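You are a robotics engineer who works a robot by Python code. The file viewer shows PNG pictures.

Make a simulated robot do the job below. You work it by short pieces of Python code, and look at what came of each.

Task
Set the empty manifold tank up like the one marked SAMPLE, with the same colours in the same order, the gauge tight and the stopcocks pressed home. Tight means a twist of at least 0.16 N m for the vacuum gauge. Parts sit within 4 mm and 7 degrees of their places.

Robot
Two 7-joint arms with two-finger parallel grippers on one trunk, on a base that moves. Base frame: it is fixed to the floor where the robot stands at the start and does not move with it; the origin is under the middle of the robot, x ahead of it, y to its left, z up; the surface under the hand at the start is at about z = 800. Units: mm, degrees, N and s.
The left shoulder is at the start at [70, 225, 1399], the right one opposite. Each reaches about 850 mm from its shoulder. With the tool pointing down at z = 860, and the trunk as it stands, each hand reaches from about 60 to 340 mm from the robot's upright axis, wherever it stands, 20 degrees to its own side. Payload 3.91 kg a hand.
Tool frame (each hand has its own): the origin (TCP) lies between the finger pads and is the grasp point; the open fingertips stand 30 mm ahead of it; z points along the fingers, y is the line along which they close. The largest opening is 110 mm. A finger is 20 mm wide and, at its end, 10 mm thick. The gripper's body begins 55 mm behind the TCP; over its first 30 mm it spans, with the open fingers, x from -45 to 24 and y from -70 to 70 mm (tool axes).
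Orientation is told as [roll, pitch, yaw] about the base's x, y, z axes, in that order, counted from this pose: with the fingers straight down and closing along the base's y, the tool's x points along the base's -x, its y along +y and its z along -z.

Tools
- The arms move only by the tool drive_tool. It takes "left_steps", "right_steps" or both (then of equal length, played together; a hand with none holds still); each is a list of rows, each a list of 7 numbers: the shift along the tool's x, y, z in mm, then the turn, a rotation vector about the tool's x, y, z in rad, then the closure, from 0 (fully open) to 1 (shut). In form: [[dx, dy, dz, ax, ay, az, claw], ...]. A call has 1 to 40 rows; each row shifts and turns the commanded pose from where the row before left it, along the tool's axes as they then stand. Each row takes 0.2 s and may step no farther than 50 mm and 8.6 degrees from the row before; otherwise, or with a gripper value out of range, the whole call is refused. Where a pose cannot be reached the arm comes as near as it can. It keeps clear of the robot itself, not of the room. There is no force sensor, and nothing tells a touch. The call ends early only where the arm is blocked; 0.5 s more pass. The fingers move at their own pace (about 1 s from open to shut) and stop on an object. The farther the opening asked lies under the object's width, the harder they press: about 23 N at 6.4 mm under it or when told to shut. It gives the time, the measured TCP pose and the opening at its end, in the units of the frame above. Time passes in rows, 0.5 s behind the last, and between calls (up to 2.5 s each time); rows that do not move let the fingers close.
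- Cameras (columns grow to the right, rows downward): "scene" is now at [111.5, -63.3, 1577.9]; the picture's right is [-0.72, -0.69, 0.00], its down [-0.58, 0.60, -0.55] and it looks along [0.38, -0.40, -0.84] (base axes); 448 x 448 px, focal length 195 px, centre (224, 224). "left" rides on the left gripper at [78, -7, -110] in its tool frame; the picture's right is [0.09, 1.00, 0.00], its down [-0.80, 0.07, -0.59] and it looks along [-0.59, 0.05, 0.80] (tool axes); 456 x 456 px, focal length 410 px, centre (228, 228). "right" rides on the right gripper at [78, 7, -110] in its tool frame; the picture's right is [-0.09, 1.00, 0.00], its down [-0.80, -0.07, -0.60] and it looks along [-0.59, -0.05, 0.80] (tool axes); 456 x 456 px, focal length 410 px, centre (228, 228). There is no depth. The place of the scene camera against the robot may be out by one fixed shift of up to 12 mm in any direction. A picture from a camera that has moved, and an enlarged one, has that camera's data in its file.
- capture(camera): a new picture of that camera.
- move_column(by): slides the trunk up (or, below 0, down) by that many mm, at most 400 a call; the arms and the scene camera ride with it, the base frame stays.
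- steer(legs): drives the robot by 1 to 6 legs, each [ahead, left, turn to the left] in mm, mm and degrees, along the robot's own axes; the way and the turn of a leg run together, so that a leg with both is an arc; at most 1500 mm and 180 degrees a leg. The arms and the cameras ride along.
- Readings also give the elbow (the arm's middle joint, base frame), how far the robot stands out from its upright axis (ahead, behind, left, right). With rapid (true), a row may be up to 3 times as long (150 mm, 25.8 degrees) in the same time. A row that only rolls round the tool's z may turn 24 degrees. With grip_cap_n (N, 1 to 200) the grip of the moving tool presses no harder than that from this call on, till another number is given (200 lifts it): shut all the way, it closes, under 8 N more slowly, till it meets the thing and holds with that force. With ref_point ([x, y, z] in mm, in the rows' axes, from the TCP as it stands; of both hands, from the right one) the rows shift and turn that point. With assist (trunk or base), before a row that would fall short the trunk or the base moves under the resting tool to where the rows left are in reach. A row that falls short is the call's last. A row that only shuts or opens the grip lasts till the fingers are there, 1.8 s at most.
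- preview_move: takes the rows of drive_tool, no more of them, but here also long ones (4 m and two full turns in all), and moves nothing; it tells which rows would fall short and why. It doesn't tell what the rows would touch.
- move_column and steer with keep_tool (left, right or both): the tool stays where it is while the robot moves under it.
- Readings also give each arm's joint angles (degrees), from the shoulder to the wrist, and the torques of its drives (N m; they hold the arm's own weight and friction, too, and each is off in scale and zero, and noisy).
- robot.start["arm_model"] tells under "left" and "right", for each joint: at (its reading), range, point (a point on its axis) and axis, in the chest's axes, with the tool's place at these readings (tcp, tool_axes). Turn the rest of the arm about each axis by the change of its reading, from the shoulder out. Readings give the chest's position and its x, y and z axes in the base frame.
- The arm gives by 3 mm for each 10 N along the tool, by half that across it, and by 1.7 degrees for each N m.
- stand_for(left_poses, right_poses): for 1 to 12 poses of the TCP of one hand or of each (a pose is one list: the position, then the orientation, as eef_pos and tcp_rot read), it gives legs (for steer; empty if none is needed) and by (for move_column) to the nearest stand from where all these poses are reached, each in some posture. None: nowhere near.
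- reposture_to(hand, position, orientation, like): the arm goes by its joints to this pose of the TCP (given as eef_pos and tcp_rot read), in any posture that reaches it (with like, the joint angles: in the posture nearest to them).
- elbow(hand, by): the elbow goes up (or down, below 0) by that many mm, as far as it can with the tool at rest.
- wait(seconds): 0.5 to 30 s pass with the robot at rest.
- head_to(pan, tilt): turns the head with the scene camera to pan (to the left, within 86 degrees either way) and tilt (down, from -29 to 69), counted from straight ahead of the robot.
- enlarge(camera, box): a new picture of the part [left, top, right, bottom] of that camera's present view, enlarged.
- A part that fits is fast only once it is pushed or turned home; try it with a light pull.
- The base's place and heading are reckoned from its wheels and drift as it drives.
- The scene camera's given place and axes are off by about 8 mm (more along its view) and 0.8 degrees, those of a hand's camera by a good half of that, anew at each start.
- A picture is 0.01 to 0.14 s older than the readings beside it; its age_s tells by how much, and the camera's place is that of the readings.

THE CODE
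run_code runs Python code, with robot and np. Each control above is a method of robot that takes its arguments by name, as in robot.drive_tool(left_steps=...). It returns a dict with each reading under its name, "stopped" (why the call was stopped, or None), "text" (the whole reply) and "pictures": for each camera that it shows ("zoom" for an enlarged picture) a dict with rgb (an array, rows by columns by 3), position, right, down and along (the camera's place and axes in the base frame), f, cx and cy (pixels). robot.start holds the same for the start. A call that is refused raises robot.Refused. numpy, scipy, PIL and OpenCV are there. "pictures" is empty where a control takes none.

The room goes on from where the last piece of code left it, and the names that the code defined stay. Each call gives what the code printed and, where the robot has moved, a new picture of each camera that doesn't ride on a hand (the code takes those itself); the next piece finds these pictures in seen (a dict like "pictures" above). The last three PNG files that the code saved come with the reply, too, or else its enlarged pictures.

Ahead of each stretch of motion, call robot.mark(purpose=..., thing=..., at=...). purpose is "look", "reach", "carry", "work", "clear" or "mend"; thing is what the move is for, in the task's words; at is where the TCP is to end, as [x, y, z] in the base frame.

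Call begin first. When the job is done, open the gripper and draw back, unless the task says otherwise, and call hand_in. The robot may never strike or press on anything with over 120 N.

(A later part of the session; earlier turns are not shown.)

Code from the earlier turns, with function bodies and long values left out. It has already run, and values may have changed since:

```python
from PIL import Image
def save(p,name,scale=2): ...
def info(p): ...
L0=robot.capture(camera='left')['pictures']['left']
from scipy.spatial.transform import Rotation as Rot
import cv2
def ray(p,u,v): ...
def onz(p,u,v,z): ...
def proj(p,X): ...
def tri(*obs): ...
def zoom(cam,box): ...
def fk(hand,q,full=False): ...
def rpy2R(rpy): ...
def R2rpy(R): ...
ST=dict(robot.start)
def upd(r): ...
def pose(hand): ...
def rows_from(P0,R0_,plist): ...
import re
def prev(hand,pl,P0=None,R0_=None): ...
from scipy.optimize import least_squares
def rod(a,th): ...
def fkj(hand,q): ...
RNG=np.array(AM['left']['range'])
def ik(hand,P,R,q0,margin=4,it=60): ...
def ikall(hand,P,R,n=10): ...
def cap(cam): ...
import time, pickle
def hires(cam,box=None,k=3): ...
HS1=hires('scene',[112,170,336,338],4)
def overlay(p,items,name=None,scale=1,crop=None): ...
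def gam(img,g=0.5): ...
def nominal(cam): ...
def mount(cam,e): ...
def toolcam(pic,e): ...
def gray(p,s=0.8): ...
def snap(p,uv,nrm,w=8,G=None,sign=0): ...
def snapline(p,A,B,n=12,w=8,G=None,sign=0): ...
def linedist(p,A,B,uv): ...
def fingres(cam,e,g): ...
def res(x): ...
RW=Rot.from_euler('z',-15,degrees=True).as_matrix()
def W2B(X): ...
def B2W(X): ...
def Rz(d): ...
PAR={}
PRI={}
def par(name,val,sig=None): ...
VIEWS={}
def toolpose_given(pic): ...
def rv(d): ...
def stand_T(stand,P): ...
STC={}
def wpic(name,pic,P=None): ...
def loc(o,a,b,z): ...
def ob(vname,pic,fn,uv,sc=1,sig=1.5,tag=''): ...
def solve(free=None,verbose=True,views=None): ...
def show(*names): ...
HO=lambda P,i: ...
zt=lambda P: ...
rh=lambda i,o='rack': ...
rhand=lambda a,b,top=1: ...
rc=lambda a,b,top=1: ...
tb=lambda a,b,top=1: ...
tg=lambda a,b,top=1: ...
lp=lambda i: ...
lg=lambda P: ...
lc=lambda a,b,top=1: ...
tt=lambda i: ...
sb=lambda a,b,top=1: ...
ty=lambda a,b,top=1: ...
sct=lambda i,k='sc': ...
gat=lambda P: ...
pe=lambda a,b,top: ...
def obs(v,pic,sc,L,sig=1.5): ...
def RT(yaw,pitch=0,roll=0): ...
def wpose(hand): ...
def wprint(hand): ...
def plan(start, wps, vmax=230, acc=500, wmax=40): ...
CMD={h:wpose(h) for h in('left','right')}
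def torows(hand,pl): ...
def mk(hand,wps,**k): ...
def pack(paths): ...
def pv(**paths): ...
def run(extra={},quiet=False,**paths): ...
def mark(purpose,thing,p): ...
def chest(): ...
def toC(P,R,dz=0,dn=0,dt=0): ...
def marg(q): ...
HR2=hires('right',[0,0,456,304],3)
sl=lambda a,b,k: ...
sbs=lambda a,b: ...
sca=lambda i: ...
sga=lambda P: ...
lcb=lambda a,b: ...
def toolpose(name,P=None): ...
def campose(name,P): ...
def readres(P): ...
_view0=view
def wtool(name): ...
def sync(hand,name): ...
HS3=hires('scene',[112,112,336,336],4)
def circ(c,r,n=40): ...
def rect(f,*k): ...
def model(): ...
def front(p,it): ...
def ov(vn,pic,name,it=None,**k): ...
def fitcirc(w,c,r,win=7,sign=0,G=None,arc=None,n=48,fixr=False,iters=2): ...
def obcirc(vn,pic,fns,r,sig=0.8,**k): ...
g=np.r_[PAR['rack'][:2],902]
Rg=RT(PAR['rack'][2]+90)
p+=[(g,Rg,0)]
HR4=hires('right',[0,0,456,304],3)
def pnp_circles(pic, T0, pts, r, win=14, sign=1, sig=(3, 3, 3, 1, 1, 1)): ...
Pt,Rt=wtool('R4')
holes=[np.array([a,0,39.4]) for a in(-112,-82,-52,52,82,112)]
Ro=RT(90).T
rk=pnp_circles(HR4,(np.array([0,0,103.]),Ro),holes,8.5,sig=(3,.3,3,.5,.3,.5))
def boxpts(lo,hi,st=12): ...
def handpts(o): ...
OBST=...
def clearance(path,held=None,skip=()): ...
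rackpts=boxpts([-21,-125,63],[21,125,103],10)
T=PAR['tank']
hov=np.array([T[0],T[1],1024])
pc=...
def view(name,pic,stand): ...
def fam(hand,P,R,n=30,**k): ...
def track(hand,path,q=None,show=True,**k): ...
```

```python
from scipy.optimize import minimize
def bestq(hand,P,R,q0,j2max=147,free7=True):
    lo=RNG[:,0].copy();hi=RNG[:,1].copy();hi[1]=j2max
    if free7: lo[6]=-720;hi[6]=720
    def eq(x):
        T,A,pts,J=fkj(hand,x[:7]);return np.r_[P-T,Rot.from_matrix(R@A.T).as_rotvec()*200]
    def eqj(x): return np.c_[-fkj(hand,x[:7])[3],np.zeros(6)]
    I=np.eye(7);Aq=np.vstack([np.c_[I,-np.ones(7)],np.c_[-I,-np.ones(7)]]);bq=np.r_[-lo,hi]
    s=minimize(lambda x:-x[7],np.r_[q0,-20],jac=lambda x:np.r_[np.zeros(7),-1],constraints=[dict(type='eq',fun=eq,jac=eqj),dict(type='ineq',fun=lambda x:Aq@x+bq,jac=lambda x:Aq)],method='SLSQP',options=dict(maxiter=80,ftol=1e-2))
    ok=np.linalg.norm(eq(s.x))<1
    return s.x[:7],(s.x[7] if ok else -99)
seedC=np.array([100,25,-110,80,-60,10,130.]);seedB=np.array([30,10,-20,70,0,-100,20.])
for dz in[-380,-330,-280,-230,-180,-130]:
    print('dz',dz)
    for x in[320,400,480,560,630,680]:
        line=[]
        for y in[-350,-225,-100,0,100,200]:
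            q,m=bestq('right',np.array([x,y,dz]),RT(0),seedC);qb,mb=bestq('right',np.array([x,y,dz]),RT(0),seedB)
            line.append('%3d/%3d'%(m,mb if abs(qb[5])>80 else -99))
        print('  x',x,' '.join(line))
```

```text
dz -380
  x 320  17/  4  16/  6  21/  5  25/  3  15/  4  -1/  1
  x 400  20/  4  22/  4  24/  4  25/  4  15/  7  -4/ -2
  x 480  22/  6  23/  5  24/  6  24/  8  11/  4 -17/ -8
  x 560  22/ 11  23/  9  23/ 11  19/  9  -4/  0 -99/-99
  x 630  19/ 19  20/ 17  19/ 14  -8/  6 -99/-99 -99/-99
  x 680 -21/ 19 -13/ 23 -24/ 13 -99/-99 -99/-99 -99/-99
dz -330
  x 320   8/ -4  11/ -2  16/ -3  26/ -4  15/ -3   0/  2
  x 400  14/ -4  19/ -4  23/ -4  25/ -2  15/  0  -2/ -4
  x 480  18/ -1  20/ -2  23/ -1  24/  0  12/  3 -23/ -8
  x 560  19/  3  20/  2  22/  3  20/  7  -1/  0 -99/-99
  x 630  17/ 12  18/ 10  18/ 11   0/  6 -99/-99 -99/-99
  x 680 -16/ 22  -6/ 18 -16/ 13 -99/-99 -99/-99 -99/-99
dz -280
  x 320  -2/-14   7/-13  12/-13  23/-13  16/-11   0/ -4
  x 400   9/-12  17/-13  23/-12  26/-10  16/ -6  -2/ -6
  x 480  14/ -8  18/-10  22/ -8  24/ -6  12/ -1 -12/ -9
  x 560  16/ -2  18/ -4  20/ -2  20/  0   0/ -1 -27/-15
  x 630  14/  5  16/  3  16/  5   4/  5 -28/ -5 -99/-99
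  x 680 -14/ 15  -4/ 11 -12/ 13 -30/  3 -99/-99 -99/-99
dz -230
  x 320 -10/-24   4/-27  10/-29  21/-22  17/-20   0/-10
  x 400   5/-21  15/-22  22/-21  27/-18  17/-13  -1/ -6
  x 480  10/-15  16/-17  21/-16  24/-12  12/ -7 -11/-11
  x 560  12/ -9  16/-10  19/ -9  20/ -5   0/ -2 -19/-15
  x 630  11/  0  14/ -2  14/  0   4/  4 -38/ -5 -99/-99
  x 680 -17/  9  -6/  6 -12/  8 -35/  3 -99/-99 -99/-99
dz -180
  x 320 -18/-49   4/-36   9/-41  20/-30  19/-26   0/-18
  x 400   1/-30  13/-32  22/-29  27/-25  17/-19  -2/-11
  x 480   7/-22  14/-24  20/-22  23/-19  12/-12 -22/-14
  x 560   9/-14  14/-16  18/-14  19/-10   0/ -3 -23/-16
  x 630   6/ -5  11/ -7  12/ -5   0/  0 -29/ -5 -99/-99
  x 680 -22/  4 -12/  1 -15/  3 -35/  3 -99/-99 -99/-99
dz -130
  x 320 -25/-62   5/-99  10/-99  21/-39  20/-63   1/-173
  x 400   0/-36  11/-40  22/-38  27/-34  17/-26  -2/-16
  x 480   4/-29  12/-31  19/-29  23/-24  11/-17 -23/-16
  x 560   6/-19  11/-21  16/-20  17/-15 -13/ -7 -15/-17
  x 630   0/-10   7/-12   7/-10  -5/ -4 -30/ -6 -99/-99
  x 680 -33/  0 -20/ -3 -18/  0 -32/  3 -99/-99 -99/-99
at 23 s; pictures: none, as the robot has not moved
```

```python
def short(t):
    m=re.search(r'\(row (\d+): ([^;]*);([^;]*)',t);return 'OK' if 'every row' in t else (m.group(1),m.group(2)[:34],m.group(3))
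def pvq(**paths):
    a=pack(paths);N=len(list(a.values())[0])
    if N>40: a=pack({h:p[::-1][::2][::-1] for h,p in paths.items()})
    return N,short(robot.preview_move(**a)['text'])
for lift in[130,180,230]:
    for vn,vt in[(470,-690),(420,-700),(370,-700)]:
        for yaw in[0,180]:
            z=1030-lift
            p=mk('right',[dict(p=[vn,vt,z],R=RT((90+yaw)/2),r=60),dict(p=[vn+20,-500,z],R=RT(yaw*0.98+2),r=90),dict(p=[541.6,-237.4,z-6],R=RT(yaw)),dict(p=[541.6,-237.4,z-114])])
            print(lift,vn,yaw,pvq(right=p))
```

```text
130 470 0 (24, ('14', 'joint 1, 2 at its end (1 is at the', ' short by 48.0 mm and 0.0 degrees'))
130 470 180 (24, ('13', 'joint 1, 2 at its end (1 is at the', ' short by 5.0 mm and 0.0 degrees'))
130 420 0 (24, ('14', 'joint 1, 2, 7 at its end (1 is at ', ' short by 39.0 mm and 0.0 degrees'))
130 420 180 (24, ('14', 'joint 1, 2 at its end (1 is at the', ' short by 40.0 mm and 0.0 degrees'))
130 370 0 (25, ('14', 'joint 1, 7 at its end (1 is at the', ' short by 46.0 mm and 1.0 degrees'))
130 370 180 (25, ('14', 'joint 1, 2 at its end (1 is at the', ' short by 13.0 mm and 0.0 degrees'))
180 470 0 (24, ('13', 'joint 1, 2 at its end (1 is at the', ' short by 37.0 mm and 3.0 degrees'))
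180 470 180 (24, ('13', 'joint 1, 2 at its end (1 is at the', ' short by 38.0 mm and 3.0 degrees'))
180 420 0 (24, ('13', 'joint 1, 2 at its end (1 is at the', ' short by 24.0 mm and 1.0 degrees'))
180 420 180 (24, ('13', 'joint 1, 2 at its end (1 is at the', ' short by 26.0 mm and 1.0 degrees'))
180 370 0 (25, ('14', 'joint 1, 2, 7 at its end (1 is at ', ' short by 46.0 mm and 1.0 degrees'))
180 370 180 (25, ('14', 'joint 1, 2 at its end (1 is at the', ' short by 46.0 mm and 0.0 degrees'))
230 470 0 (24, ('11', 'joint 1, 2 at its end (1 is at the', ' short by 13.0 mm and 3.0 degrees'))
230 470 180 (24, ('11', 'joint 1, 2 at its end (1 is at the', ' short by 15.0 mm and 3.0 degrees'))
230 420 0 (24, ('12', 'joint 1, 2 at its end (1 is at the', ' short by 29.0 mm and 6.0 degrees'))
230 420 180 (24, ('12', 'joint 1, 2 at its end (1 is at the', ' short by 31.0 mm and 7.0 degrees'))
230 370 0 (25, ('12', 'joint 1, 2 at its end (1 is at the', ' short by 8.0 mm and 2.0 degrees'))
230 370 180 (25, ('12', 'joint 1, 2 at its end (1 is at the', ' short by 9.0 mm and 2.0 degrees'))
at 23 s; pictures: scene
```

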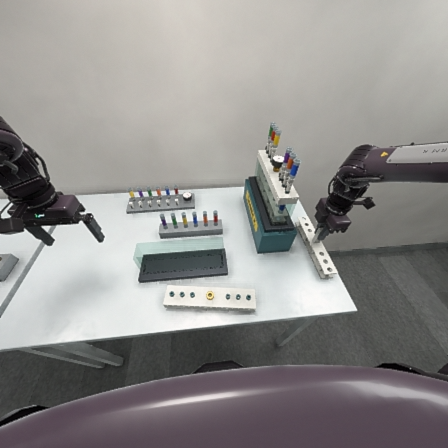

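```python
def jpath(hand,qa,qb,o=16,n=21,dz=0):
    c,A=chest();out=[]
    for s in np.linspace(0,1,n):
        T,Am,pts,J=fkj(hand,qa+(qb-qa)*s);out.append((c+[0,0,dz]+A@T,A@Am,o))
    return out
def jreport(path):
    P=np.array([p[0] for p in path]);d=P[-1]-P[0];u=np.clip((P-P[0])@d/(d@d),0,1)
    tilt=[np.degrees(np.arccos(-p[1][2,2])) for p in path]
    print('  dev',np.linalg.norm(P-P[0]-u[:,None]*d,axis=1).max().round(),'sink',(min(P[0,2],P[-1,2])-P[:,2].min()).round(),'tilt',round(max(tilt)),'nmin',P[:,0].min().round(),'tmin',P[:,1].min().round(),end=' ')
for dz in[0,130]:
  for st in[[520,-706,1040],[450,-680,1040],[450,-560,1040]]:
    p0=plan((CMD['right'][0]+[0,0,dz],CMD['right'][1],16),[dict(p=st)]);qa=track('right',p0,show=False,dz=dz)[-1]
    for yaw in[180,0]:
        qb,m=bestq('right',*toC([535,-250,1050],RT(yaw),dz=dz),seedC-[0,0,0,0,0,0,yaw*0.9]);
        print(dz,st,yaw,qa,qb,round(m));jp=jpath('right',qa,qb,dz=dz);jreport(jp);clearance(jp,rackpts)
```

```text
0 [520, -706, 1040] 180 [-27.6 129.9  22.4 103.4 -69.7  31.   36. ] [ 125.7   -6.7 -115.4   78.5  -67.7   40.4   -4.9] 16
code33:8: RuntimeWarning: invalid value encountered in arccos
  tilt=[np.degrees(np.arccos(-p[1][2,2])) for p in path]
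Traceback (most recent call last):
  File "code33", line 15, in <module>
    print(dz,st,yaw,qa,qb,round(m));jp=jpath('right',qa,qb,dz=dz);jreport(jp);clearance(jp,rackpts)
                                                                  ~~~~~~~^^^^
  File "code33", line 9, in jreport
    print('  dev',np.linalg.norm(P-P[0]-u[:,None]*d,axis=1).max().round(),'sink',(min(P[0,2],P[-1,2])-P[:,2].min()).round(),'tilt',round(max(tilt)),'nmin',P[:,0].min().round(),'tmin',P[:,1].min().round(),end=' ')
                                                                                                                                   ~~~~~^^^^^^^^^^^
ValueError: cannot convert float NaN to integer
at 23 s; pictures: none, as the robot has not moved
```

```python
def jreport(path):
    P=np.array([p[0] for p in path]);d=P[-1]-P[0];u=np.clip((P-P[0])@d/(d@d+1e-9),0,1)
    tilt=[np.degrees(np.arccos(min(1,-p[1][2,2]))) for p in path]
    print('  dev',np.linalg.norm(P-P[0]-u[:,None]*d,axis=1).max().round(),'sink',(min(P[0,2],P[-1,2])-P[:,2].min()).round(),'tilt',round(max(tilt)),'nmin',P[:,0].min().round(),'tmin',P[:,1].min().round(),end=' ')
for dz in[0,130]:
  for st in[[520,-706,1040],[450,-680,1040],[450,-560,1040]]:
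    p0=plan((CMD['right'][0]+[0,0,dz],CMD['right'][1],16),[dict(p=st)]);qa=track('right',p0,show=False,dz=dz)[-1]
    for yaw in[180,0]:
        qb,m=bestq('right',*toC([535,-250,1050],RT(yaw),dz=dz),seedC-[0,0,0,0,0,0,yaw*0.9]);
        print(dz,st,yaw,qa,qb,round(m));jp=jpath('right',qa,qb,dz=dz);jreport(jp);clearance(jp,rackpts)
```

```text
0 [520, -706, 1040] 180 [-27.6 129.9  22.4 103.4 -69.7  31.   36. ] [ 125.7   -6.7 -115.4   78.5  -67.7   40.4   -4.9] 16
  dev 82.0 sink 77.0 tilt 61 nmin 494.0 tmin -773.0 {'ped': 0, 'samp': 0, 'samp2': 0, 'samp3': 0, 'tank': 9, 'lid': 36, 'tubes': 50, 'tray': 175}
0 [520, -706, 1040] 0 [-27.6 129.9  22.4 103.4 -69.7  31.   36. ] [ 125.7   -6.7 -115.4   78.5  -67.7   40.4  175.1] 16
  dev 82.0 sink 77.0 tilt 61 nmin 494.0 tmin -773.0 {'ped': 0, 'samp': 0, 'samp2': 0, 'samp3': 0, 'tank': 0, 'lid': 50, 'tubes': 93, 'tray': 244}
0 [450, -680, 1040] 180 [-15.1 120.2  20.2 120.5 -76.4  26.2  42.4] [ 125.7   -6.7 -115.4   78.5  -67.7   40.4   -4.9] 16
  dev 60.0 sink 41.0 tilt 59 nmin 450.0 tmin -697.0 {'ped': 10, 'samp': 0, 'samp2': 0, 'samp3': 0, 'tank': 11, 'lid': 63, 'tubes': 82, 'tray': 208}
0 [450, -680, 1040] 0 [-15.1 120.2  20.2 120.5 -76.4  26.2  42.4] [ 125.7   -6.7 -115.4   78.5  -67.7   40.4  175.1] 16
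  dev 60.0 sink 41.0 tilt 59 nmin 450.0 tmin -697.0 {'ped': 0, 'samp': 0, 'samp2': 0, 'samp3': 0, 'tank': 0, 'lid': 51, 'tubes': 107, 'tray': 257}
0 [450, -560, 1040] 180 [-29.6 132.9  40.2 126.9 -67.7  29.5  67.7] [ 125.7   -6.7 -115.4   78.5  -67.7   40.4   -4.9] 16
  dev 103.0 sink 0.0 tilt 64 nmin 450.0 tmin -654.0 {'ped': 30, 'samp': 12, 'samp2': 0, 'samp3': 0, 'tank': 12, 'lid': 69, 'tubes': 108, 'tray': 215}
0 [450, -560, 1040] 0 [-29.6 132.9  40.2 126.9 -67.7  29.5  67.7] [ 125.7   -6.7 -115.4   78.5  -67.7   40.4  175.1] 16
  dev 103.0 sink 0.0 tilt 64 nmin 450.0 tmin -654.0 {'ped': 0, 'samp': 0, 'samp2': 0, 'samp3': 0, 'tank': 0, 'lid': 62, 'tubes': 112, 'tray': 265}
130 [520, -706, 1040] 180 [-45.9 127.6  22.  102.9 -55.1  18.2  40.1] [ 105.9   -6.5 -114.7   76.4  -67.5   21.4   -6.3] 16
  dev 110.0 sink 104.0 tilt 52 nmin 467.0 tmin -802.0 {'ped': 0, 'samp': 0, 'samp2': 0, 'samp3': 0, 'tank': 0, 'lid': 15, 'tubes': 37, 'tray': 180}
130 [520, -706, 1040] 0 [-45.9 127.6  22.  102.9 -55.1  18.2  40.1] [ 105.9   -6.6 -114.7   76.3  -67.6   21.4  173.6] 16
  dev 110.0 sink 104.0 tilt 52 nmin 466.0 tmin -803.0 {'ped': 21, 'samp': 12, 'samp2': 0, 'samp3': 0, 'tank': 0, 'lid': 5, 'tubes': 134, 'tray': 265}
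130 [450, -680, 1040] 180 [-35.9 118.6  17.5 119.4 -60.    9.8  44.5] [ 105.9   -6.5 -114.7   76.4  -67.5   21.4   -6.3] 16
  dev 76.0 sink 72.0 tilt 51 nmin 447.0 tmin -719.0 {'ped': 0, 'samp': 0, 'samp2': 0, 'samp3': 0, 'tank': 0, 'lid': 36, 'tubes': 62, 'tray': 202}
130 [450, -680, 1040] 0 [-35.9 118.6  17.5 119.4 -60.    9.8  44.5] [ 105.9   -6.6 -114.7   76.3  -67.6   21.4  173.6] 16
  dev 76.0 sink 72.0 tilt 51 nmin 447.0 tmin -719.0 {'ped': 23, 'samp': 44, 'samp2': 6, 'samp3': 0, 'tank': 0, 'lid': 7, 'tubes': 134, 'tray': 265}
130 [450, -560, 1040] 180 [-49.9 134.9  35.1 124.9 -55.4   9.5  68.7] [ 105.9   -6.5 -114.7   76.4  -67.5   21.4   -6.3] 16
  dev 153.0 sink 52.0 tilt 52 nmin 450.0 tmin -711.0 {'ped': 0, 'samp': 0, 'samp2': 0, 'samp3': 0, 'tank': 10, 'lid': 59, 'tubes': 47, 'tray': 189}
130 [450, -560, 1040] 0 [-49.9 134.9  35.1 124.9 -55.4   9.5  68.7] [ 105.9   -6.6 -114.7   76.3  -67.6   21.4  173.6] 16
  dev 153.0 sink 52.0 tilt 52 nmin 450.0 tmin -711.0 {'ped': 26, 'samp': 12, 'samp2': 10, 'samp3': 0, 'tank': 0, 'lid': 15, 'tubes': 134, 'tray': 265}
at 23 s; pictures: none, as the robot has not moved
```

```python
seedA=np.array([-35,130,30,105,-65,28,130.])
tgt={'rack_hov':([541.6,-237,1024],0),'rack_in':([541.6,-237,917],0),'hL_hi':([542,-125,1035],0),'hL_lo':([542,-125,930],0),'hR_hi':([542,-350,1035],0),'hR_lo':([542,-350,930],0),'tL_lo':([692,-165,912],0),'tL_hi':([692,-165,1030],0),'tR_lo':([692,-355,912],0),'tR_hi':([692,-355,1030],0),'lid':([415,-319,835],82),'lidon':([541.6,-237,940],90)}
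for dn,dt,dz in[(0,330,0),(0,360,0),(0,390,0),(25,360,0),(25,360,-40),(25,390,-40)]:
    o=[]
    for k,(P,y) in tgt.items():
        q,m=bestq('right',*toC(P,RT(y),dz=dz,dn=dn,dt=dt),seedA-[0,0,0,0,0,0,y]);o.append('%s %d(%d)'%(k,m,q[6]))
    print(dn,dt,dz,' '.join(o))
w=wpic('S3',HS3)
S3f=cap('scene');w=wpic('S3',S3f)
Zl=zoom('scene',[0,320,150,420+50][:2]+[128,448]);wl=wpic('S3',Zl)
w1=wpic('S1',HS1);print('right leg foot',onz(w1,634,722,0),onz(w1,652,727,0))
for z in(200,300,400): print('base front',z,onz(w1,380,790,z),onz(w1,475,782,z))
w2=wpic('R2',HR2)
for z in(200,300,400): print('base side',z,onz(w2,1205,590,z),onz(w2,1310,580,z),onz(w2,1300,72,z))
w0=wpic('L0',L0);print('left feet',onz(w0,583/2,10/2,0),onz(w0,662/2,38/2,0))
```

```text
0 330 0 rack_hov 9(145) rack_in 6(149) hL_hi -1(155) hL_lo -4(159) hR_hi 14(129) hR_lo 16(132) tL_lo -24(145) tL_hi -25(138) tR_lo -7(121) tR_hi -11(119) lid 18(61) lidon 8(58)
0 360 0 rack_hov 11(141) rack_in 9(145) hL_hi 1(153) hL_lo 0(157) hR_hi 15(124) hR_lo 18(127) tL_lo -16(124) tL_hi -22(136) tR_lo -7(122) tR_hi -10(115) lid 22(55) lidon 11(54)
0 390 0 rack_hov 13(137) rack_in 11(141) hL_hi 4(150) hL_lo 2(154) hR_hi 15(120) hR_lo 19(123) tL_lo -13(124) tL_hi -14(111) tR_lo -7(121) tR_hi -10(110) lid 25(47) lidon 13(49)
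25 360 0 rack_hov 13(144) rack_in 12(147) hL_hi 3(158) hL_lo 1(160) hR_hi 16(126) hR_lo 22(128) tL_lo -11(132) tL_hi -10(122) tR_lo -2(123) tR_hi 0(102) lid 19(48) lidon 13(56)
25 360 -40 rack_hov 11(143) rack_in 15(145) hL_hi 2(156) hL_lo 3(159) hR_hi 13(124) hR_lo 20(128) tL_lo -10(129) tL_hi -12(120) tR_lo 0(116) tR_hi -3(98) lid 16(49) lidon 15(55)
25 390 -40 rack_hov 12(138) rack_in 17(140) hL_hi 5(153) hL_lo 6(156) hR_hi 13(119) hR_lo 21(123) tL_lo -7(128) tL_hi -9(118) tR_lo 0(113) tR_hi -4(92) lid 5(40) lidon 17(50)
right leg foot [ 397.6 -699.7    0. ] [ 387.4 -729.     0. ]
base front 200 [ 325.1 -265.7  200. ] [ 321.3 -403.7  200. ]
base front 300 [ 315.7 -270.5  300. ] [ 312.2 -398.6  300. ]
base front 400 [ 306.3 -275.3  400. ] [ 303.  -393.6  400. ]
base side 200 [ 77.1 -50.8 200. ] [-31.1 -54.5 200. ] [  83.8 -552.9  200. ]
base side 300 [ 121.4 -117.3  300. ] [  22.9 -120.6  300. ] [ 127.5 -574.2  300. ]
base side 400 [ 165.7 -183.7  400. ] [  76.9 -186.8  400. ] [ 171.2 -595.5  400. ]
left feet [389.5 217.1   0. ] [383.6 325.1   0. ]
at 23 s; pictures: 151_zoom.png
```

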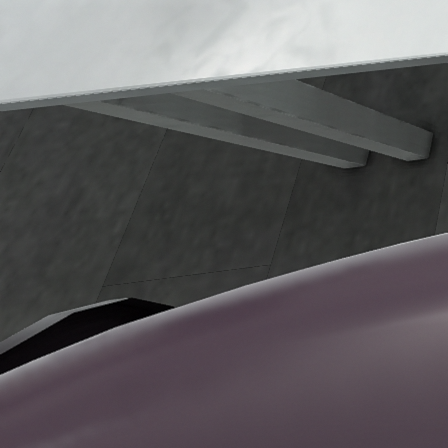

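```python
from scipy.interpolate import RegularGridInterpolator as RGI
gx=np.arange(220,721,33.3);gy=np.arange(-540,181,60.);gz=np.arange(-420,-99,80.)
MAP={};t0=time.time()
for nm,seed in dict(A=seedA,C=seedC).items():
    M=np.zeros((len(gx),len(gy),len(gz)))
    for i,x in enumerate(gx):
        for j,y in enumerate(gy):
            for k,z in enumerate(gz):
                if np.hypot(x-66,y+222)>660 or (nm=='A' and y>0): M[i,j,k]=-40;continue
                q,m=bestq('right',np.array([x,y,z]),RT(0),seed)
                if (nm=='A')!=(q[1]>90): m=-40
                M[i,j,k]=max(m,-40)
    MAP[nm]=RGI((gx,gy,gz),M,bounds_error=False,fill_value=-40);print(nm,time.time()-t0)
    for k in(1,3):
        print('dz',gz[k],'y',gy)
        for i,x in enumerate(gx): print('%4d'%x,' '.join('%4d'%v for v in M[i,:,k]))
```

```text
A 59.360347747802734
dz -340.0 y [-540. -480. -420. -360. -300. -240. -180. -120.  -60.    0.   60.  120.  180.]
 220  -40  -40  -40  -40  -40   -5   -4   -7  -17  -40  -40  -40  -40
 253  -40  -40  -40  -40  -40    0    0   -4  -14  -23  -40  -40  -40
 286  -40  -40  -40  -40    8    5    5   -3  -12  -33  -40  -40  -40
 319   35    6  -40   18   13   10    5   -3  -11  -20  -40  -40  -40
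 353  -40   11   29   23   18   12    4   -3  -11  -20  -40  -40  -40
 386   31   31   28   22   16    9    2   -4  -11  -20  -40  -40  -40
 419   21   23   21   17   12    7    1   -5  -12  -20  -40  -40  -40
 453   14   16   15   13    9    4   -1   -7  -14  -22  -40  -40  -40
 486    8   10   10    8    5    1   -3   -9  -16  -30  -40  -40  -40
 519    2    5    5    4    2   -1   -6  -11  -18  -26  -40  -40  -40
 553   -4    0    1    0   -1   -5   -9  -15  -21  -31  -40  -40  -40
 586  -12   -5   -3   -4   -6   -9  -13  -19  -26  -40  -40  -40  -40
 619  -25  -13   -9   -9  -11  -14  -18  -30  -39  -40  -40  -40  -40
 652  -40  -28  -16  -15  -18  -23  -29  -36  -40  -40  -40  -40  -40
 686  -40  -40  -40  -23  -25  -31  -35  -40  -40  -40  -40  -40  -40
 719  -40  -40  -40  -40  -40  -40  -40  -40  -40  -40  -40  -40  -40
dz -180.0 y [-540. -480. -420. -360. -300. -240. -180. -120.  -60.    0.   60.  120.  180.]
 220  -40  -40  -40  -40  -40  -17  -16  -12   -7  -40  -40  -40  -40
 253  -40  -40  -40  -40  -18  -10  -10   -4   -5  -18  -40  -40  -40
 286  -40  -40  -40  -40    0   -3   -3    1   -4  -18  -40  -40  -40
 319  -16   19  -40   11    6    3    3    7   -4  -16  -40  -40  -40
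 353  -21   20   20   17   12   10   11    6   -4  -16  -40  -40  -40
 386   20   20   20   19   18   16   11    4   -5  -16  -40  -40  -40
 419   20   19   19   18   17   14    9    2   -7  -18  -40  -40  -40
 453   19   18   18   16   15   11    7    0   -9  -24  -40  -40  -40
 486   16   16   16   14   12    9    4   -2  -18  -22  -40  -40  -40
 519   13   13   13   11    9    5    0   -6  -15  -30  -40  -40  -40
 553    5    9    9    8    5    1   -3  -10  -20  -31  -40  -40  -40
 586   -2    0    3    3    0   -3   -8  -16  -30  -40  -40  -40  -40
 619   -3   -8   -8   -5   -6  -10  -16  -25  -37  -40  -40  -40  -40
 652  -40   -8  -14  -17  -20  -24  -29  -37  -40  -40  -40  -40  -40
 686  -40  -40  -18  -25  -25  -30  -35  -40  -40  -40  -40  -40  -40
 719  -40  -40  -40  -40  -24  -34  -39  -40  -40  -40  -40  -40  -40
C 148.03763389587402
dz -340.0 y [-540. -480. -420. -360. -300. -240. -180. -120.  -60.    0.   60.  120.  180.]
 220  -40  -40  -40  -40  -40  -40  -30    0    5   15   15  -16   -3
 253  -40  -40  -40  -40  -40    0    1    5   11   18   18    9    0
 286  -40  -40  -40  -40    8    6    7   10   15   22   19   11    2
 319  -40  -40  -40    9   13   12   13   15   20   26   20   12    3
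 353  -40  -40    9   12   15   18   18   21   24   26   21   13    3
 386   11   11   13   15   17   19   21   22   24   25   21   12    2
 419   14   14   15   16   18   19   21   23   24   25   21   12    0
 453   16   16   16   17   19   20   21   23   24   24   20   10   -3
 486   17   17   18   18   19   20   22   23   23   24   18    7  -11
 519   17   18   18   19   20   21   22   22   23   23   15    1  -20
 553   17   18   19   19   20   21   21   22   22   21   10   -5  -23
 586   -1   17   18   19   20   20   21   21   21   15    1  -15  -40
 619  -21   -3   16   18   19   19   20   19   18    6  -14  -40  -40
 652  -40  -25  -10    3   15   16   16   12   -3  -19  -40  -40  -40
 686  -40  -40  -40  -23  -15  -12  -14  -19  -29  -40  -40  -40  -40
 719  -40  -40  -40  -40  -40  -40  -40  -40  -40  -40  -40  -40  -40
dz -180.0 y [-540. -480. -420. -360. -300. -240. -180. -120.  -60.    0.   60.  120.  180.]
 220  -40  -40  -40  -40  -40  -40  -40  -40   -2    5   17   12    2
 253  -40  -40  -40  -40  -40   -9   -9   -4    2   11   21   14    3
 286  -40  -40  -40  -40  -16   -2   -1    1    8   16   25   15    4
 319  -40  -40  -40  -19   -1    4    4    8   13   20   25   15    4
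 353  -40  -40  -19   -5    2   10   11   14   19   26   25   15    4
 386  -19  -18   -6    0    5   11   17   20   25   28   24   14    3
 419   -4   -3   -1    2    7   12   17   21   24   26   22   13    1
 453    0    0    2    5    9   13   17   20   23   25   21   11   -2
 486    1    2    4    7   10   13   16   19   21   23   18    8   -7
 519    3    4    6    8   11   13   16   18   20   21   15    2  -20
 553    2    5    7    9   11   13   15   17   19   19   10   -2  -20
 586  -18    3    6    9   11   13   14   16   16   15    3   -6  -23
 619  -30  -17    3    7    9   11   12   13   13    6   -7  -29  -40
 652  -40  -30  -20   -7    4    7    8    6   -3  -12  -22  -40  -40
 686  -40  -40  -31  -25  -20  -16  -15  -16  -34  -28  -40  -40  -40
 719  -40  -40  -40  -40  -33  -34  -33  -40  -40  -40  -40  -40  -40
at 23 s; pictures: none, as the robot has not moved
```

```python
CMD['right']=(np.array([575.2,-705.6,901.9]),RT(90.45))
pc=mk('right',[dict(p=CMD['right'][0]+[0,0,55],r=35,v=120),dict(p=[475,-685,1010],R=RT(42),r=70),dict(p=[465,-575,1035],R=RT(0.3))],vmax=210)
clearance(pc,rackpts);t=pv(right=pc)
assert 'every row' in t
mark('carry','tube rack',[504,-256,1035])
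r=run(right=pc)
assert not r['stopped'] and ST['right_opening']>14
r=upd(robot.steer(legs=[[39,319,0]]));print(r['stopped'],ST['robot x, y, heading'],B2W([*ST['robot x, y, heading'][:2],0]));wprint('right');wprint('left')
```

```text
{'ped': 65, 'samp': 70, 'samp2': 65, 'samp3': 78, 'tank': 87, 'lid': 87, 'tubes': 218, 'tray': 375}
16 rows: every row is in reach
right [ 465.3 -576.8 1034.9] [ 0.3 -0.1  0.6] open 15.8 q [-30.9, 131.6, 39.7, 124.0, -69.3, 28.6, 153.6] elbow [ 250.  -774.1 1370.7] chest [  66.2 -330.8 1197.5]
   off from aim [ 0.3 -1.8 -0.1] [0.3, -0.1, 0.3] t 26.5
None [95.0, -43.7, -15.1] [103.1 -17.6   0. ]
right [ 506.2 -264.6 1035.8] [ 0.2 -0.1  0.8] open 15.8 q [-30.9, 131.6, 39.7, 123.9, -69.3, 28.6, 153.5] elbow [ 293.6 -462.6 1373.2] chest [ 106.9  -20.3 1199. ]
left [ 560.8  317.4 1031.6] [-0.1  0.   0.6] open 110.0 q [-28.9, 132.3, 25.2, 108.0, -66.8, 30.5, 135.1] elbow [ 291.6  421.8 1373.2] chest [ 106.9  -20.3 1199. ]
at 29 s; pictures: scene
```

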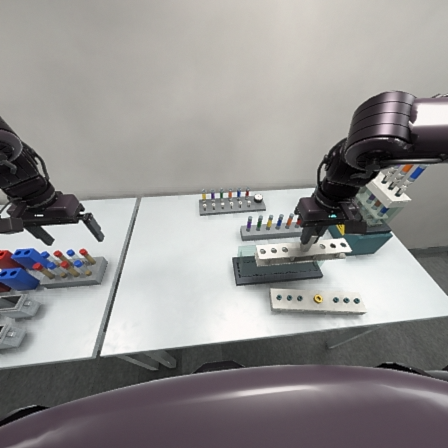

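```python
STC['2']=np.array([95.0,-43.7,0]);par('st_2',[0,0,0],[4,4,0.4])
HR5=hires('right',[0,0,456,304],3);HS5=hires('scene',[186,180,410,329],6)
view('R5',HR5,'2');view('S5',HS5,'2')
rk=pnp_circles(HR5,rk,holes,8.5,sig=(1,.3,1,.5,1,.5));print(rk[0],rk[1].round(3).tolist())
def tankitems(): return [(rect(tg),(0,0,255)),(rect(tg,0),(0,0,255)),(rect(tb),(0,255,0)),(rect(lc),(255,0,0))]+[(circ(lp(i)(PAR),6.5),(255,0,0)) for i in range(6)]+[(circ(tt(i)(PAR),6.5),(255,0,0)) for i in range(6)]
ov('R5',HR5,'a.png',tankitems());ov('S5',HS5,'b.png',tankitems())
```

```text
pnp 4 [-0.02, 0.02, -0.02, -0.02, 0.01, 0.01] 0.09
[ -0.7   0.  102.9] [[-0.002, -1.0, -0.0], [-1.0, 0.002, -0.001], [0.001, 0.0, -1.0]]
at 29 s; pictures: a.png, b.png
```

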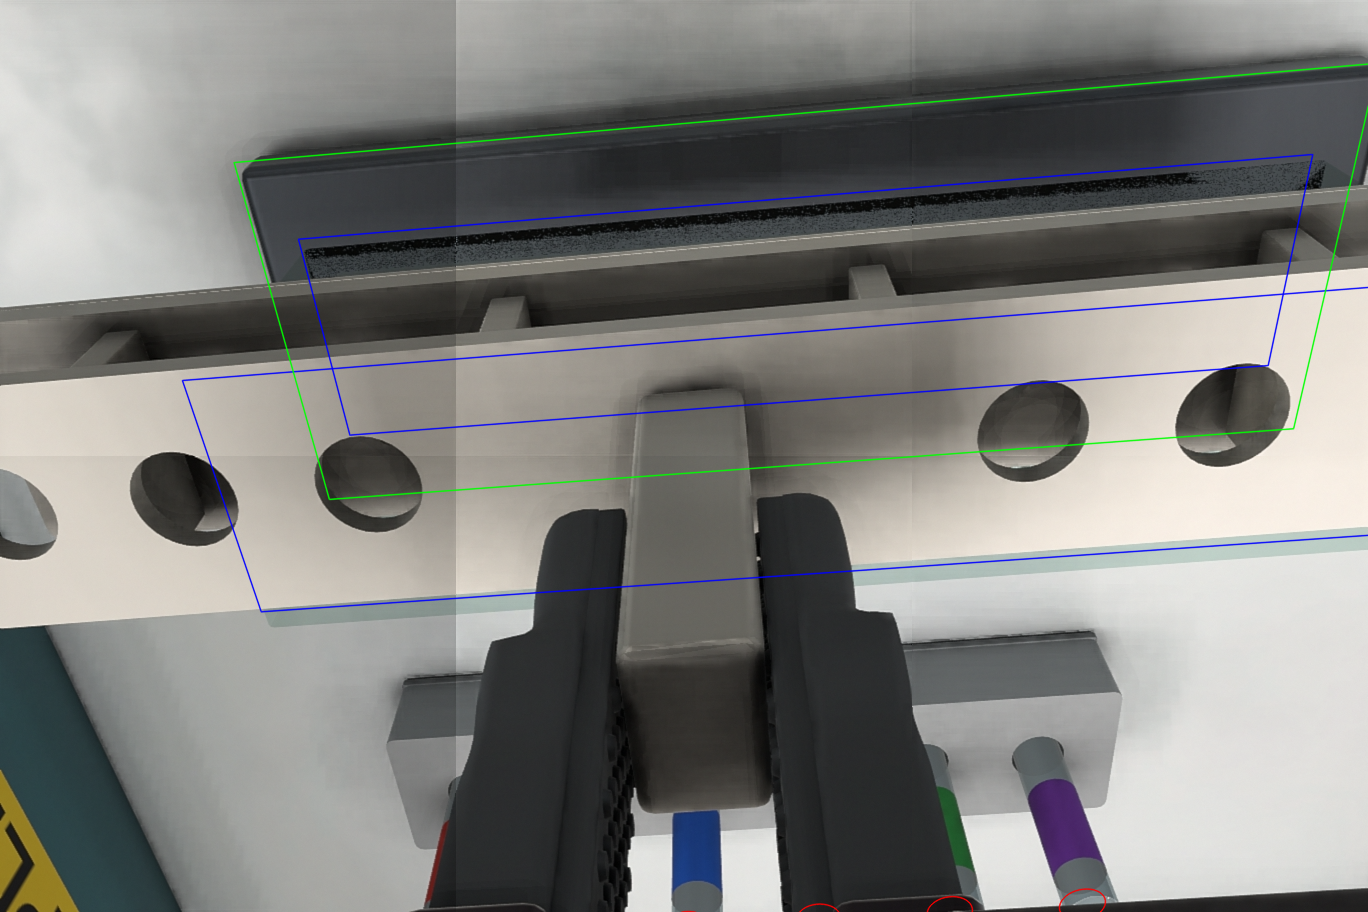

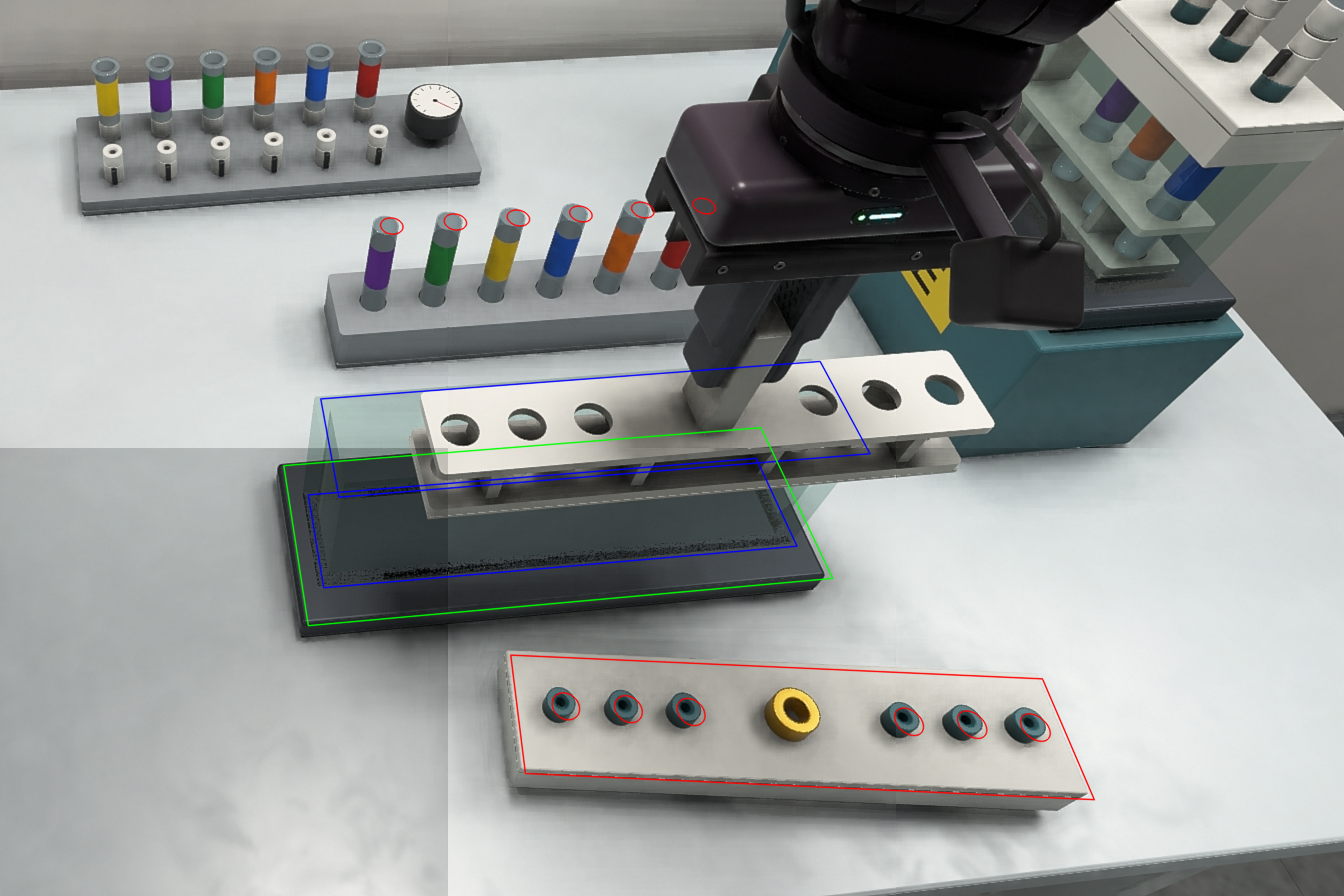

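```python
obs('R5',HR5,1,[(tb(-1,-1),(241,175)),(tg(-1,-1,0),(305,249)),(tg(-1,1,0),(1325,161)),(tg(1,-1),(270,628)),(sb(-1,-1,0),(405,678)),(sb(-1,1,0),(1094,631)),(sb(-1,-1),(386,743)),(sb(-1,1),(1122,692)),(sb(1,-1),(416,849)),(sb(1,1),(1106,807))],2)
obs('S5',HS5,1,[(lp(5-i),uv) for i,uv in enumerate([(559,701),(622,704),(685,706),(902,716),(965,719),(1028,722)])]+[(lg,(795,709)),(lc(1,1),(507,650)),(lc(1,-1),(1036,673)),(lc(-1,-1),(1088,793)),(lc(-1,1),(521,768)),(tg(1,1),(315,396)),(tb(-1,1),(304,622)),(tb(-1,-1),(825,575)),(tb(1,1),(279,464)),(tg(-1,1,0),(319,585)),(tg(-1,-1,0),(791,543)),(sb(-1,1,0),(338,368)),(sb(-1,1),(340,335)),(sb(1,1),(327,274)),(ty(0,0,0),(84,216)),(ty(0,1,0),(479,185)),(gat,(435,100))]+[(tt(i),uv) for i,uv in enumerate([(385,223),(449,218),(511,214),(574,210),(635,206)])]+[(sct(i),uv) for i,uv in enumerate([(112,151),(166,147),(220,143),(273,139),(326,135),(378,131)])]+[(sct(i,'ca'),uv) for i,uv in enumerate([(105,65),(159,61),(213,57),(266,53),(319,50),(371,46)])])
VIEWS['R5']['stale']=False
t0=time.time();solve();print(time.time()-t0);show(*[k for k in PAR if not k.startswith('v_')],'v_R5')
STAND='2'
def O2W(p,R=None):
    Rs,t=stand_T(STAND,PAR);return RW.T@(Rs@np.array(p,float)+t) if R is None else (RW.T@(Rs@np.array(p,float)+t),RW.T@Rs@R)
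def wpose(hand): return O2W(*pose(hand))
def chest(): return O2W(ST['chest position'],np.array(ST['chest axes']).T)
def W2O(p):
    Rs,t=stand_T(STAND,PAR);return Rs.T@(RW@np.array(p,float)-t)
def mark(purpose,thing,p): robot.mark(purpose=purpose,thing=thing,at=[float(round(a,1)) for a in W2O(p)])
sync('right','R5');wprint('right')
```

```text
rms 0.59 outliers [('S2', '(868, 173)', [3.3, -0.6]), ('S2', '(725, 279)', [3.4, 0.2])]
32.34290361404419
st_0 [-0.7, -1.98, 0.04] +- [1.01, 1.12, 0.1]
st_1 [0.0, 0.0, 0.0] +- [0.0, 0.0, 0.0]
m_scene [-4.28, 5.16, -14.2, -0.39, 0.9, -0.15, -3.16, 4.63, -0.15] +- [3.16, 3.38, 4.21, 0.11, 0.1, 0.09, 3.23, 3.2, 4.22]
m_left [-1.35, 0.48, -1.59, -0.23, 0.26, -0.13] +- [0.39, 0.13, 0.57, 0.04, 0.09, 0.05]
m_right [7.21, -0.65, -1.45, 0.19, -0.1, -0.01] +- [0.44, 0.12, 0.54, 0.04, 0.09, 0.05]
fg [9.54, 55.0, 23.26, 24.1, 24.42, -63.61] +- [0.07, 0.22, 0.27, 0.41, 0.24, 0.43]
zt [798.86] +- [0.89]
rack [575.04, -704.89, 0.52] +- [0.47, 0.48, 0.08]
rackd [51.9, 29.96, 39.28, 124.97, 21.12, 7.62, 11.73, 107.2] +- [0.12, 0.08, 0.52, 0.24, 0.14, 0.12, 0.12, 0.63]
tank [541.53, -237.29, 0.32] +- [0.56, 0.56, 0.08]
tankd [48.67, 143.84, 15.7, 28.47, 132.56, 110.7] +- [0.18, 0.25, 0.55, 0.16, 0.23, 0.69]
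lid [415.41, -319.38, -7.75] +- [0.52, 0.54, 0.09]
lidd [28.75, 132.71, 29.4, 39.37, 42.22] +- [0.16, 0.26, 0.7, 0.64, 1.05]
stand [691.8, -259.9, 0.37] +- [0.73, 0.59, 0.14]
standd [37.88, 104.06, 24.79, 119.44, 33.57] +- [0.13, 0.59, 0.31, 0.29, 0.65]
tray [813.37, 16.73, 1.61] +- [1.14, 0.97, 0.15]
trayd [287.85, 12.21, 89.45] +- [0.76, 0.97, 1.25]
sc [22.18, -23.81, 37.91, 38.29] +- [1.25, 0.59, 0.16, 1.23]
ca [67.21, -24.08, 37.92, 78.41] +- [1.49, 0.65, 0.17, 1.31]
ga [44.85, -259.68, 43.96] +- [2.52, 0.86, 2.46]
ped [566.97, -497.46, 0.44] +- [0.51, 0.55, 0.13]
pedd [117.6, 107.62, 306.76] +- [0.44, 0.58, 0.92]
samp [721.42, -554.7, 90.4] +- [0.55, 0.65, 0.17]
sampd [124.91, 219.87, 243.63, 346.17, 288.28, 330.0] +- [0.96, 0.97, 0.91, 0.8, 1.37, 100.0]
lidb [5.39] +- [1.0]
g_left [1.1, 0.91, 0.59, 0.03, 0.08, 0.04] +- [0.62, 0.67, 0.61, 0.09, 0.09, 0.09]
g_right [1.51, -0.07, -1.38, 0.02, 0.11, -0.06] +- [0.52, 0.53, 0.55, 0.07, 0.07, 0.07]
st_2 [-0.91, -0.15, -0.24] +- [1.03, 1.13, 0.11]
v_R5 [-0.31, 0.15, -1.7, -0.02, -0.02, 0.01] +- [0.67, 0.66, 0.67, 0.09, 0.09, 0.09]
sync right [ 504.8 -266.7 1035.2] [0.2, -0.08, 0.47] was off [ 39.8 308.3   0.2] [0.2, -0.08, 0.17]
right [ 504.3 -266.7 1035.8] [ 0.2 -0.1  0.6] open 15.8 q [-30.9, 131.6, 39.7, 123.9, -69.3, 28.6, 153.5] elbow [ 293.6 -462.6 1373.2] chest [ 106.9  -20.3 1199. ]
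at 29 s; pictures: none, as the robot has not moved
```

```python
def aim(obj_p,obj_R,inhand):
    R=obj_R@inhand[1].T;return np.array(obj_p)-R@inhand[0],R
T=PAR['tank'];rim=PAR['zt'][0]+PAR['tankd'][5]
P,R=aim([T[0],T[1],rim+7],Rz(T[2]-90),rk);print(P,R2rpy(R))
p=mk('right',[dict(p=P,R=R,v=120)]);t=pv(right=p+plan((P,R,0),[dict(p=P-[0,0,102])]))
assert 'every row' in t
mark('carry','tube rack',P-[0,0,102])
r=run(right=p)
HR6=hires('right',[0,0,456,304],3);HS6=hires('scene',[215,215,364,289],6)
view('R6',HR6,'2');view('S6',HS6,'2')
save(HR6,'a.png',1);save(HS6,'b.png',1.5)
```

```text
[ 540.8 -237.2 1019.5] [-0.1 -0.   0.2]
9 rows: every row is in reach
right [ 540.  -238.8 1020.7] [ 0.1 -0.1  0.6] open 15.8 q [-40.9, 138.0, 45.4, 116.3, -67.3, 27.1, 155.1] elbow [ 337.3 -436.4 1365.6] chest [ 109.   -19.6 1199.9]
   off from aim [-0.8 -1.6  1.2] [0.17, -0.08, 0.38] t 30.5
at 30 s; pictures: scene, a.png, b.png
```

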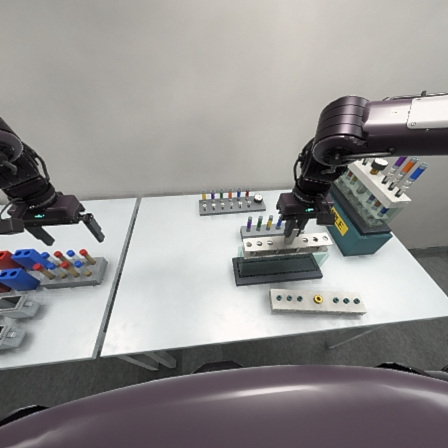

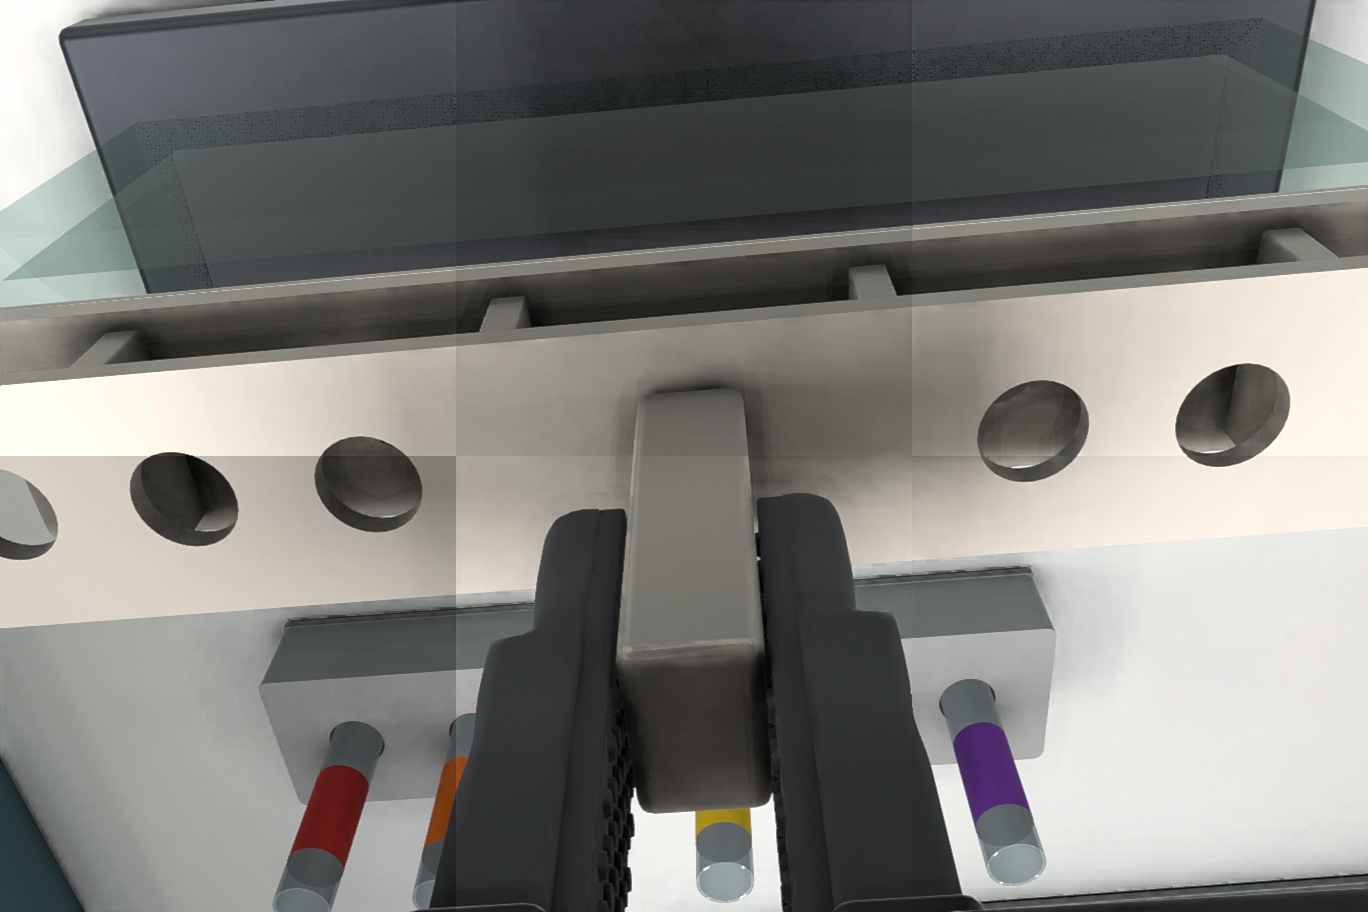

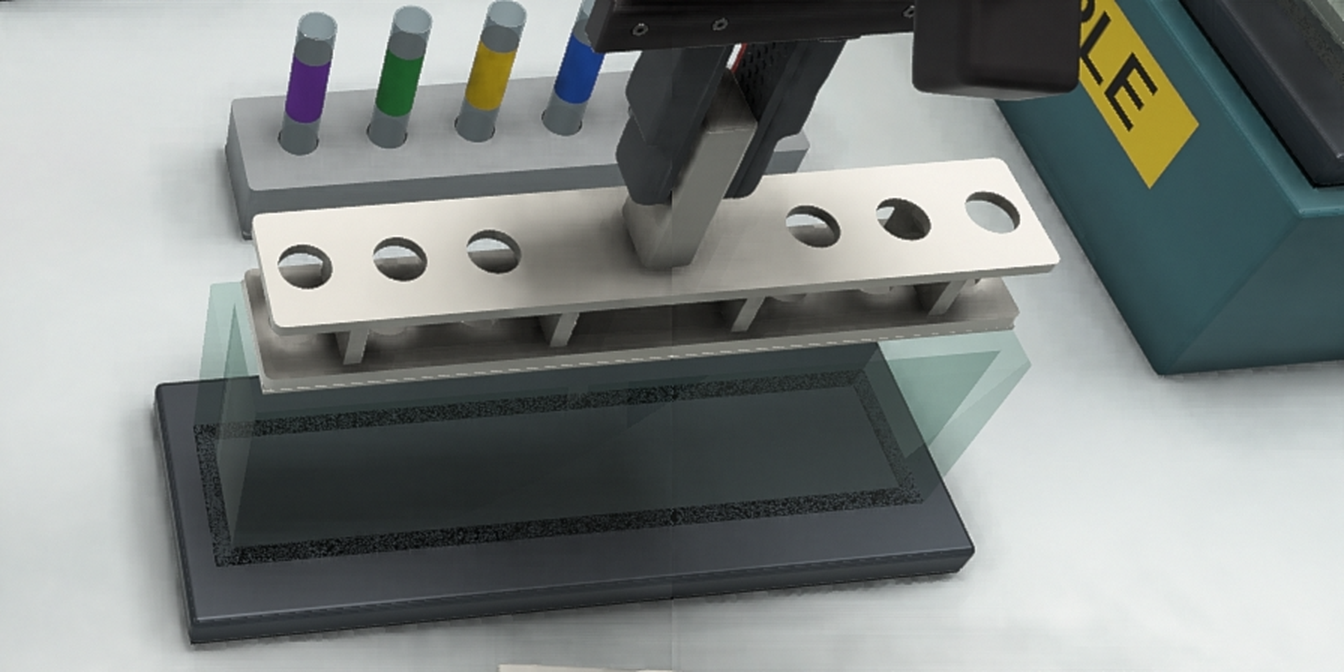

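```python
par('tanki',[22.3,126.5],[2,2])
ti=lambda a,b,top=1:(lambda P:loc(P['tank'],a*P['tanki'][0],b*P['tanki'][1],zt(P)+(P['tankd'][5] if top else P['tankd'][2])))
def enh(p,crop,scale,g=0.6):
    im=p['rgb'][crop[1]:crop[3],crop[0]:crop[2]].astype(float);lo,hi=np.percentile(im,1),np.percentile(im,70)
    im=np.clip((im-lo)/(hi-lo),0,1)**g*255;return cv2.resize(im.astype(np.uint8),None,fx=scale,fy=scale,interpolation=cv2.INTER_CUBIC)
Image.fromarray(enh(HR6,[0,0,300,330],3)).save('a.png');Image.fromarray(enh(HR6,[1068,0,1368,300],3)).save('b.png')
```

```text
at 30 s; pictures: a.png, b.png
```

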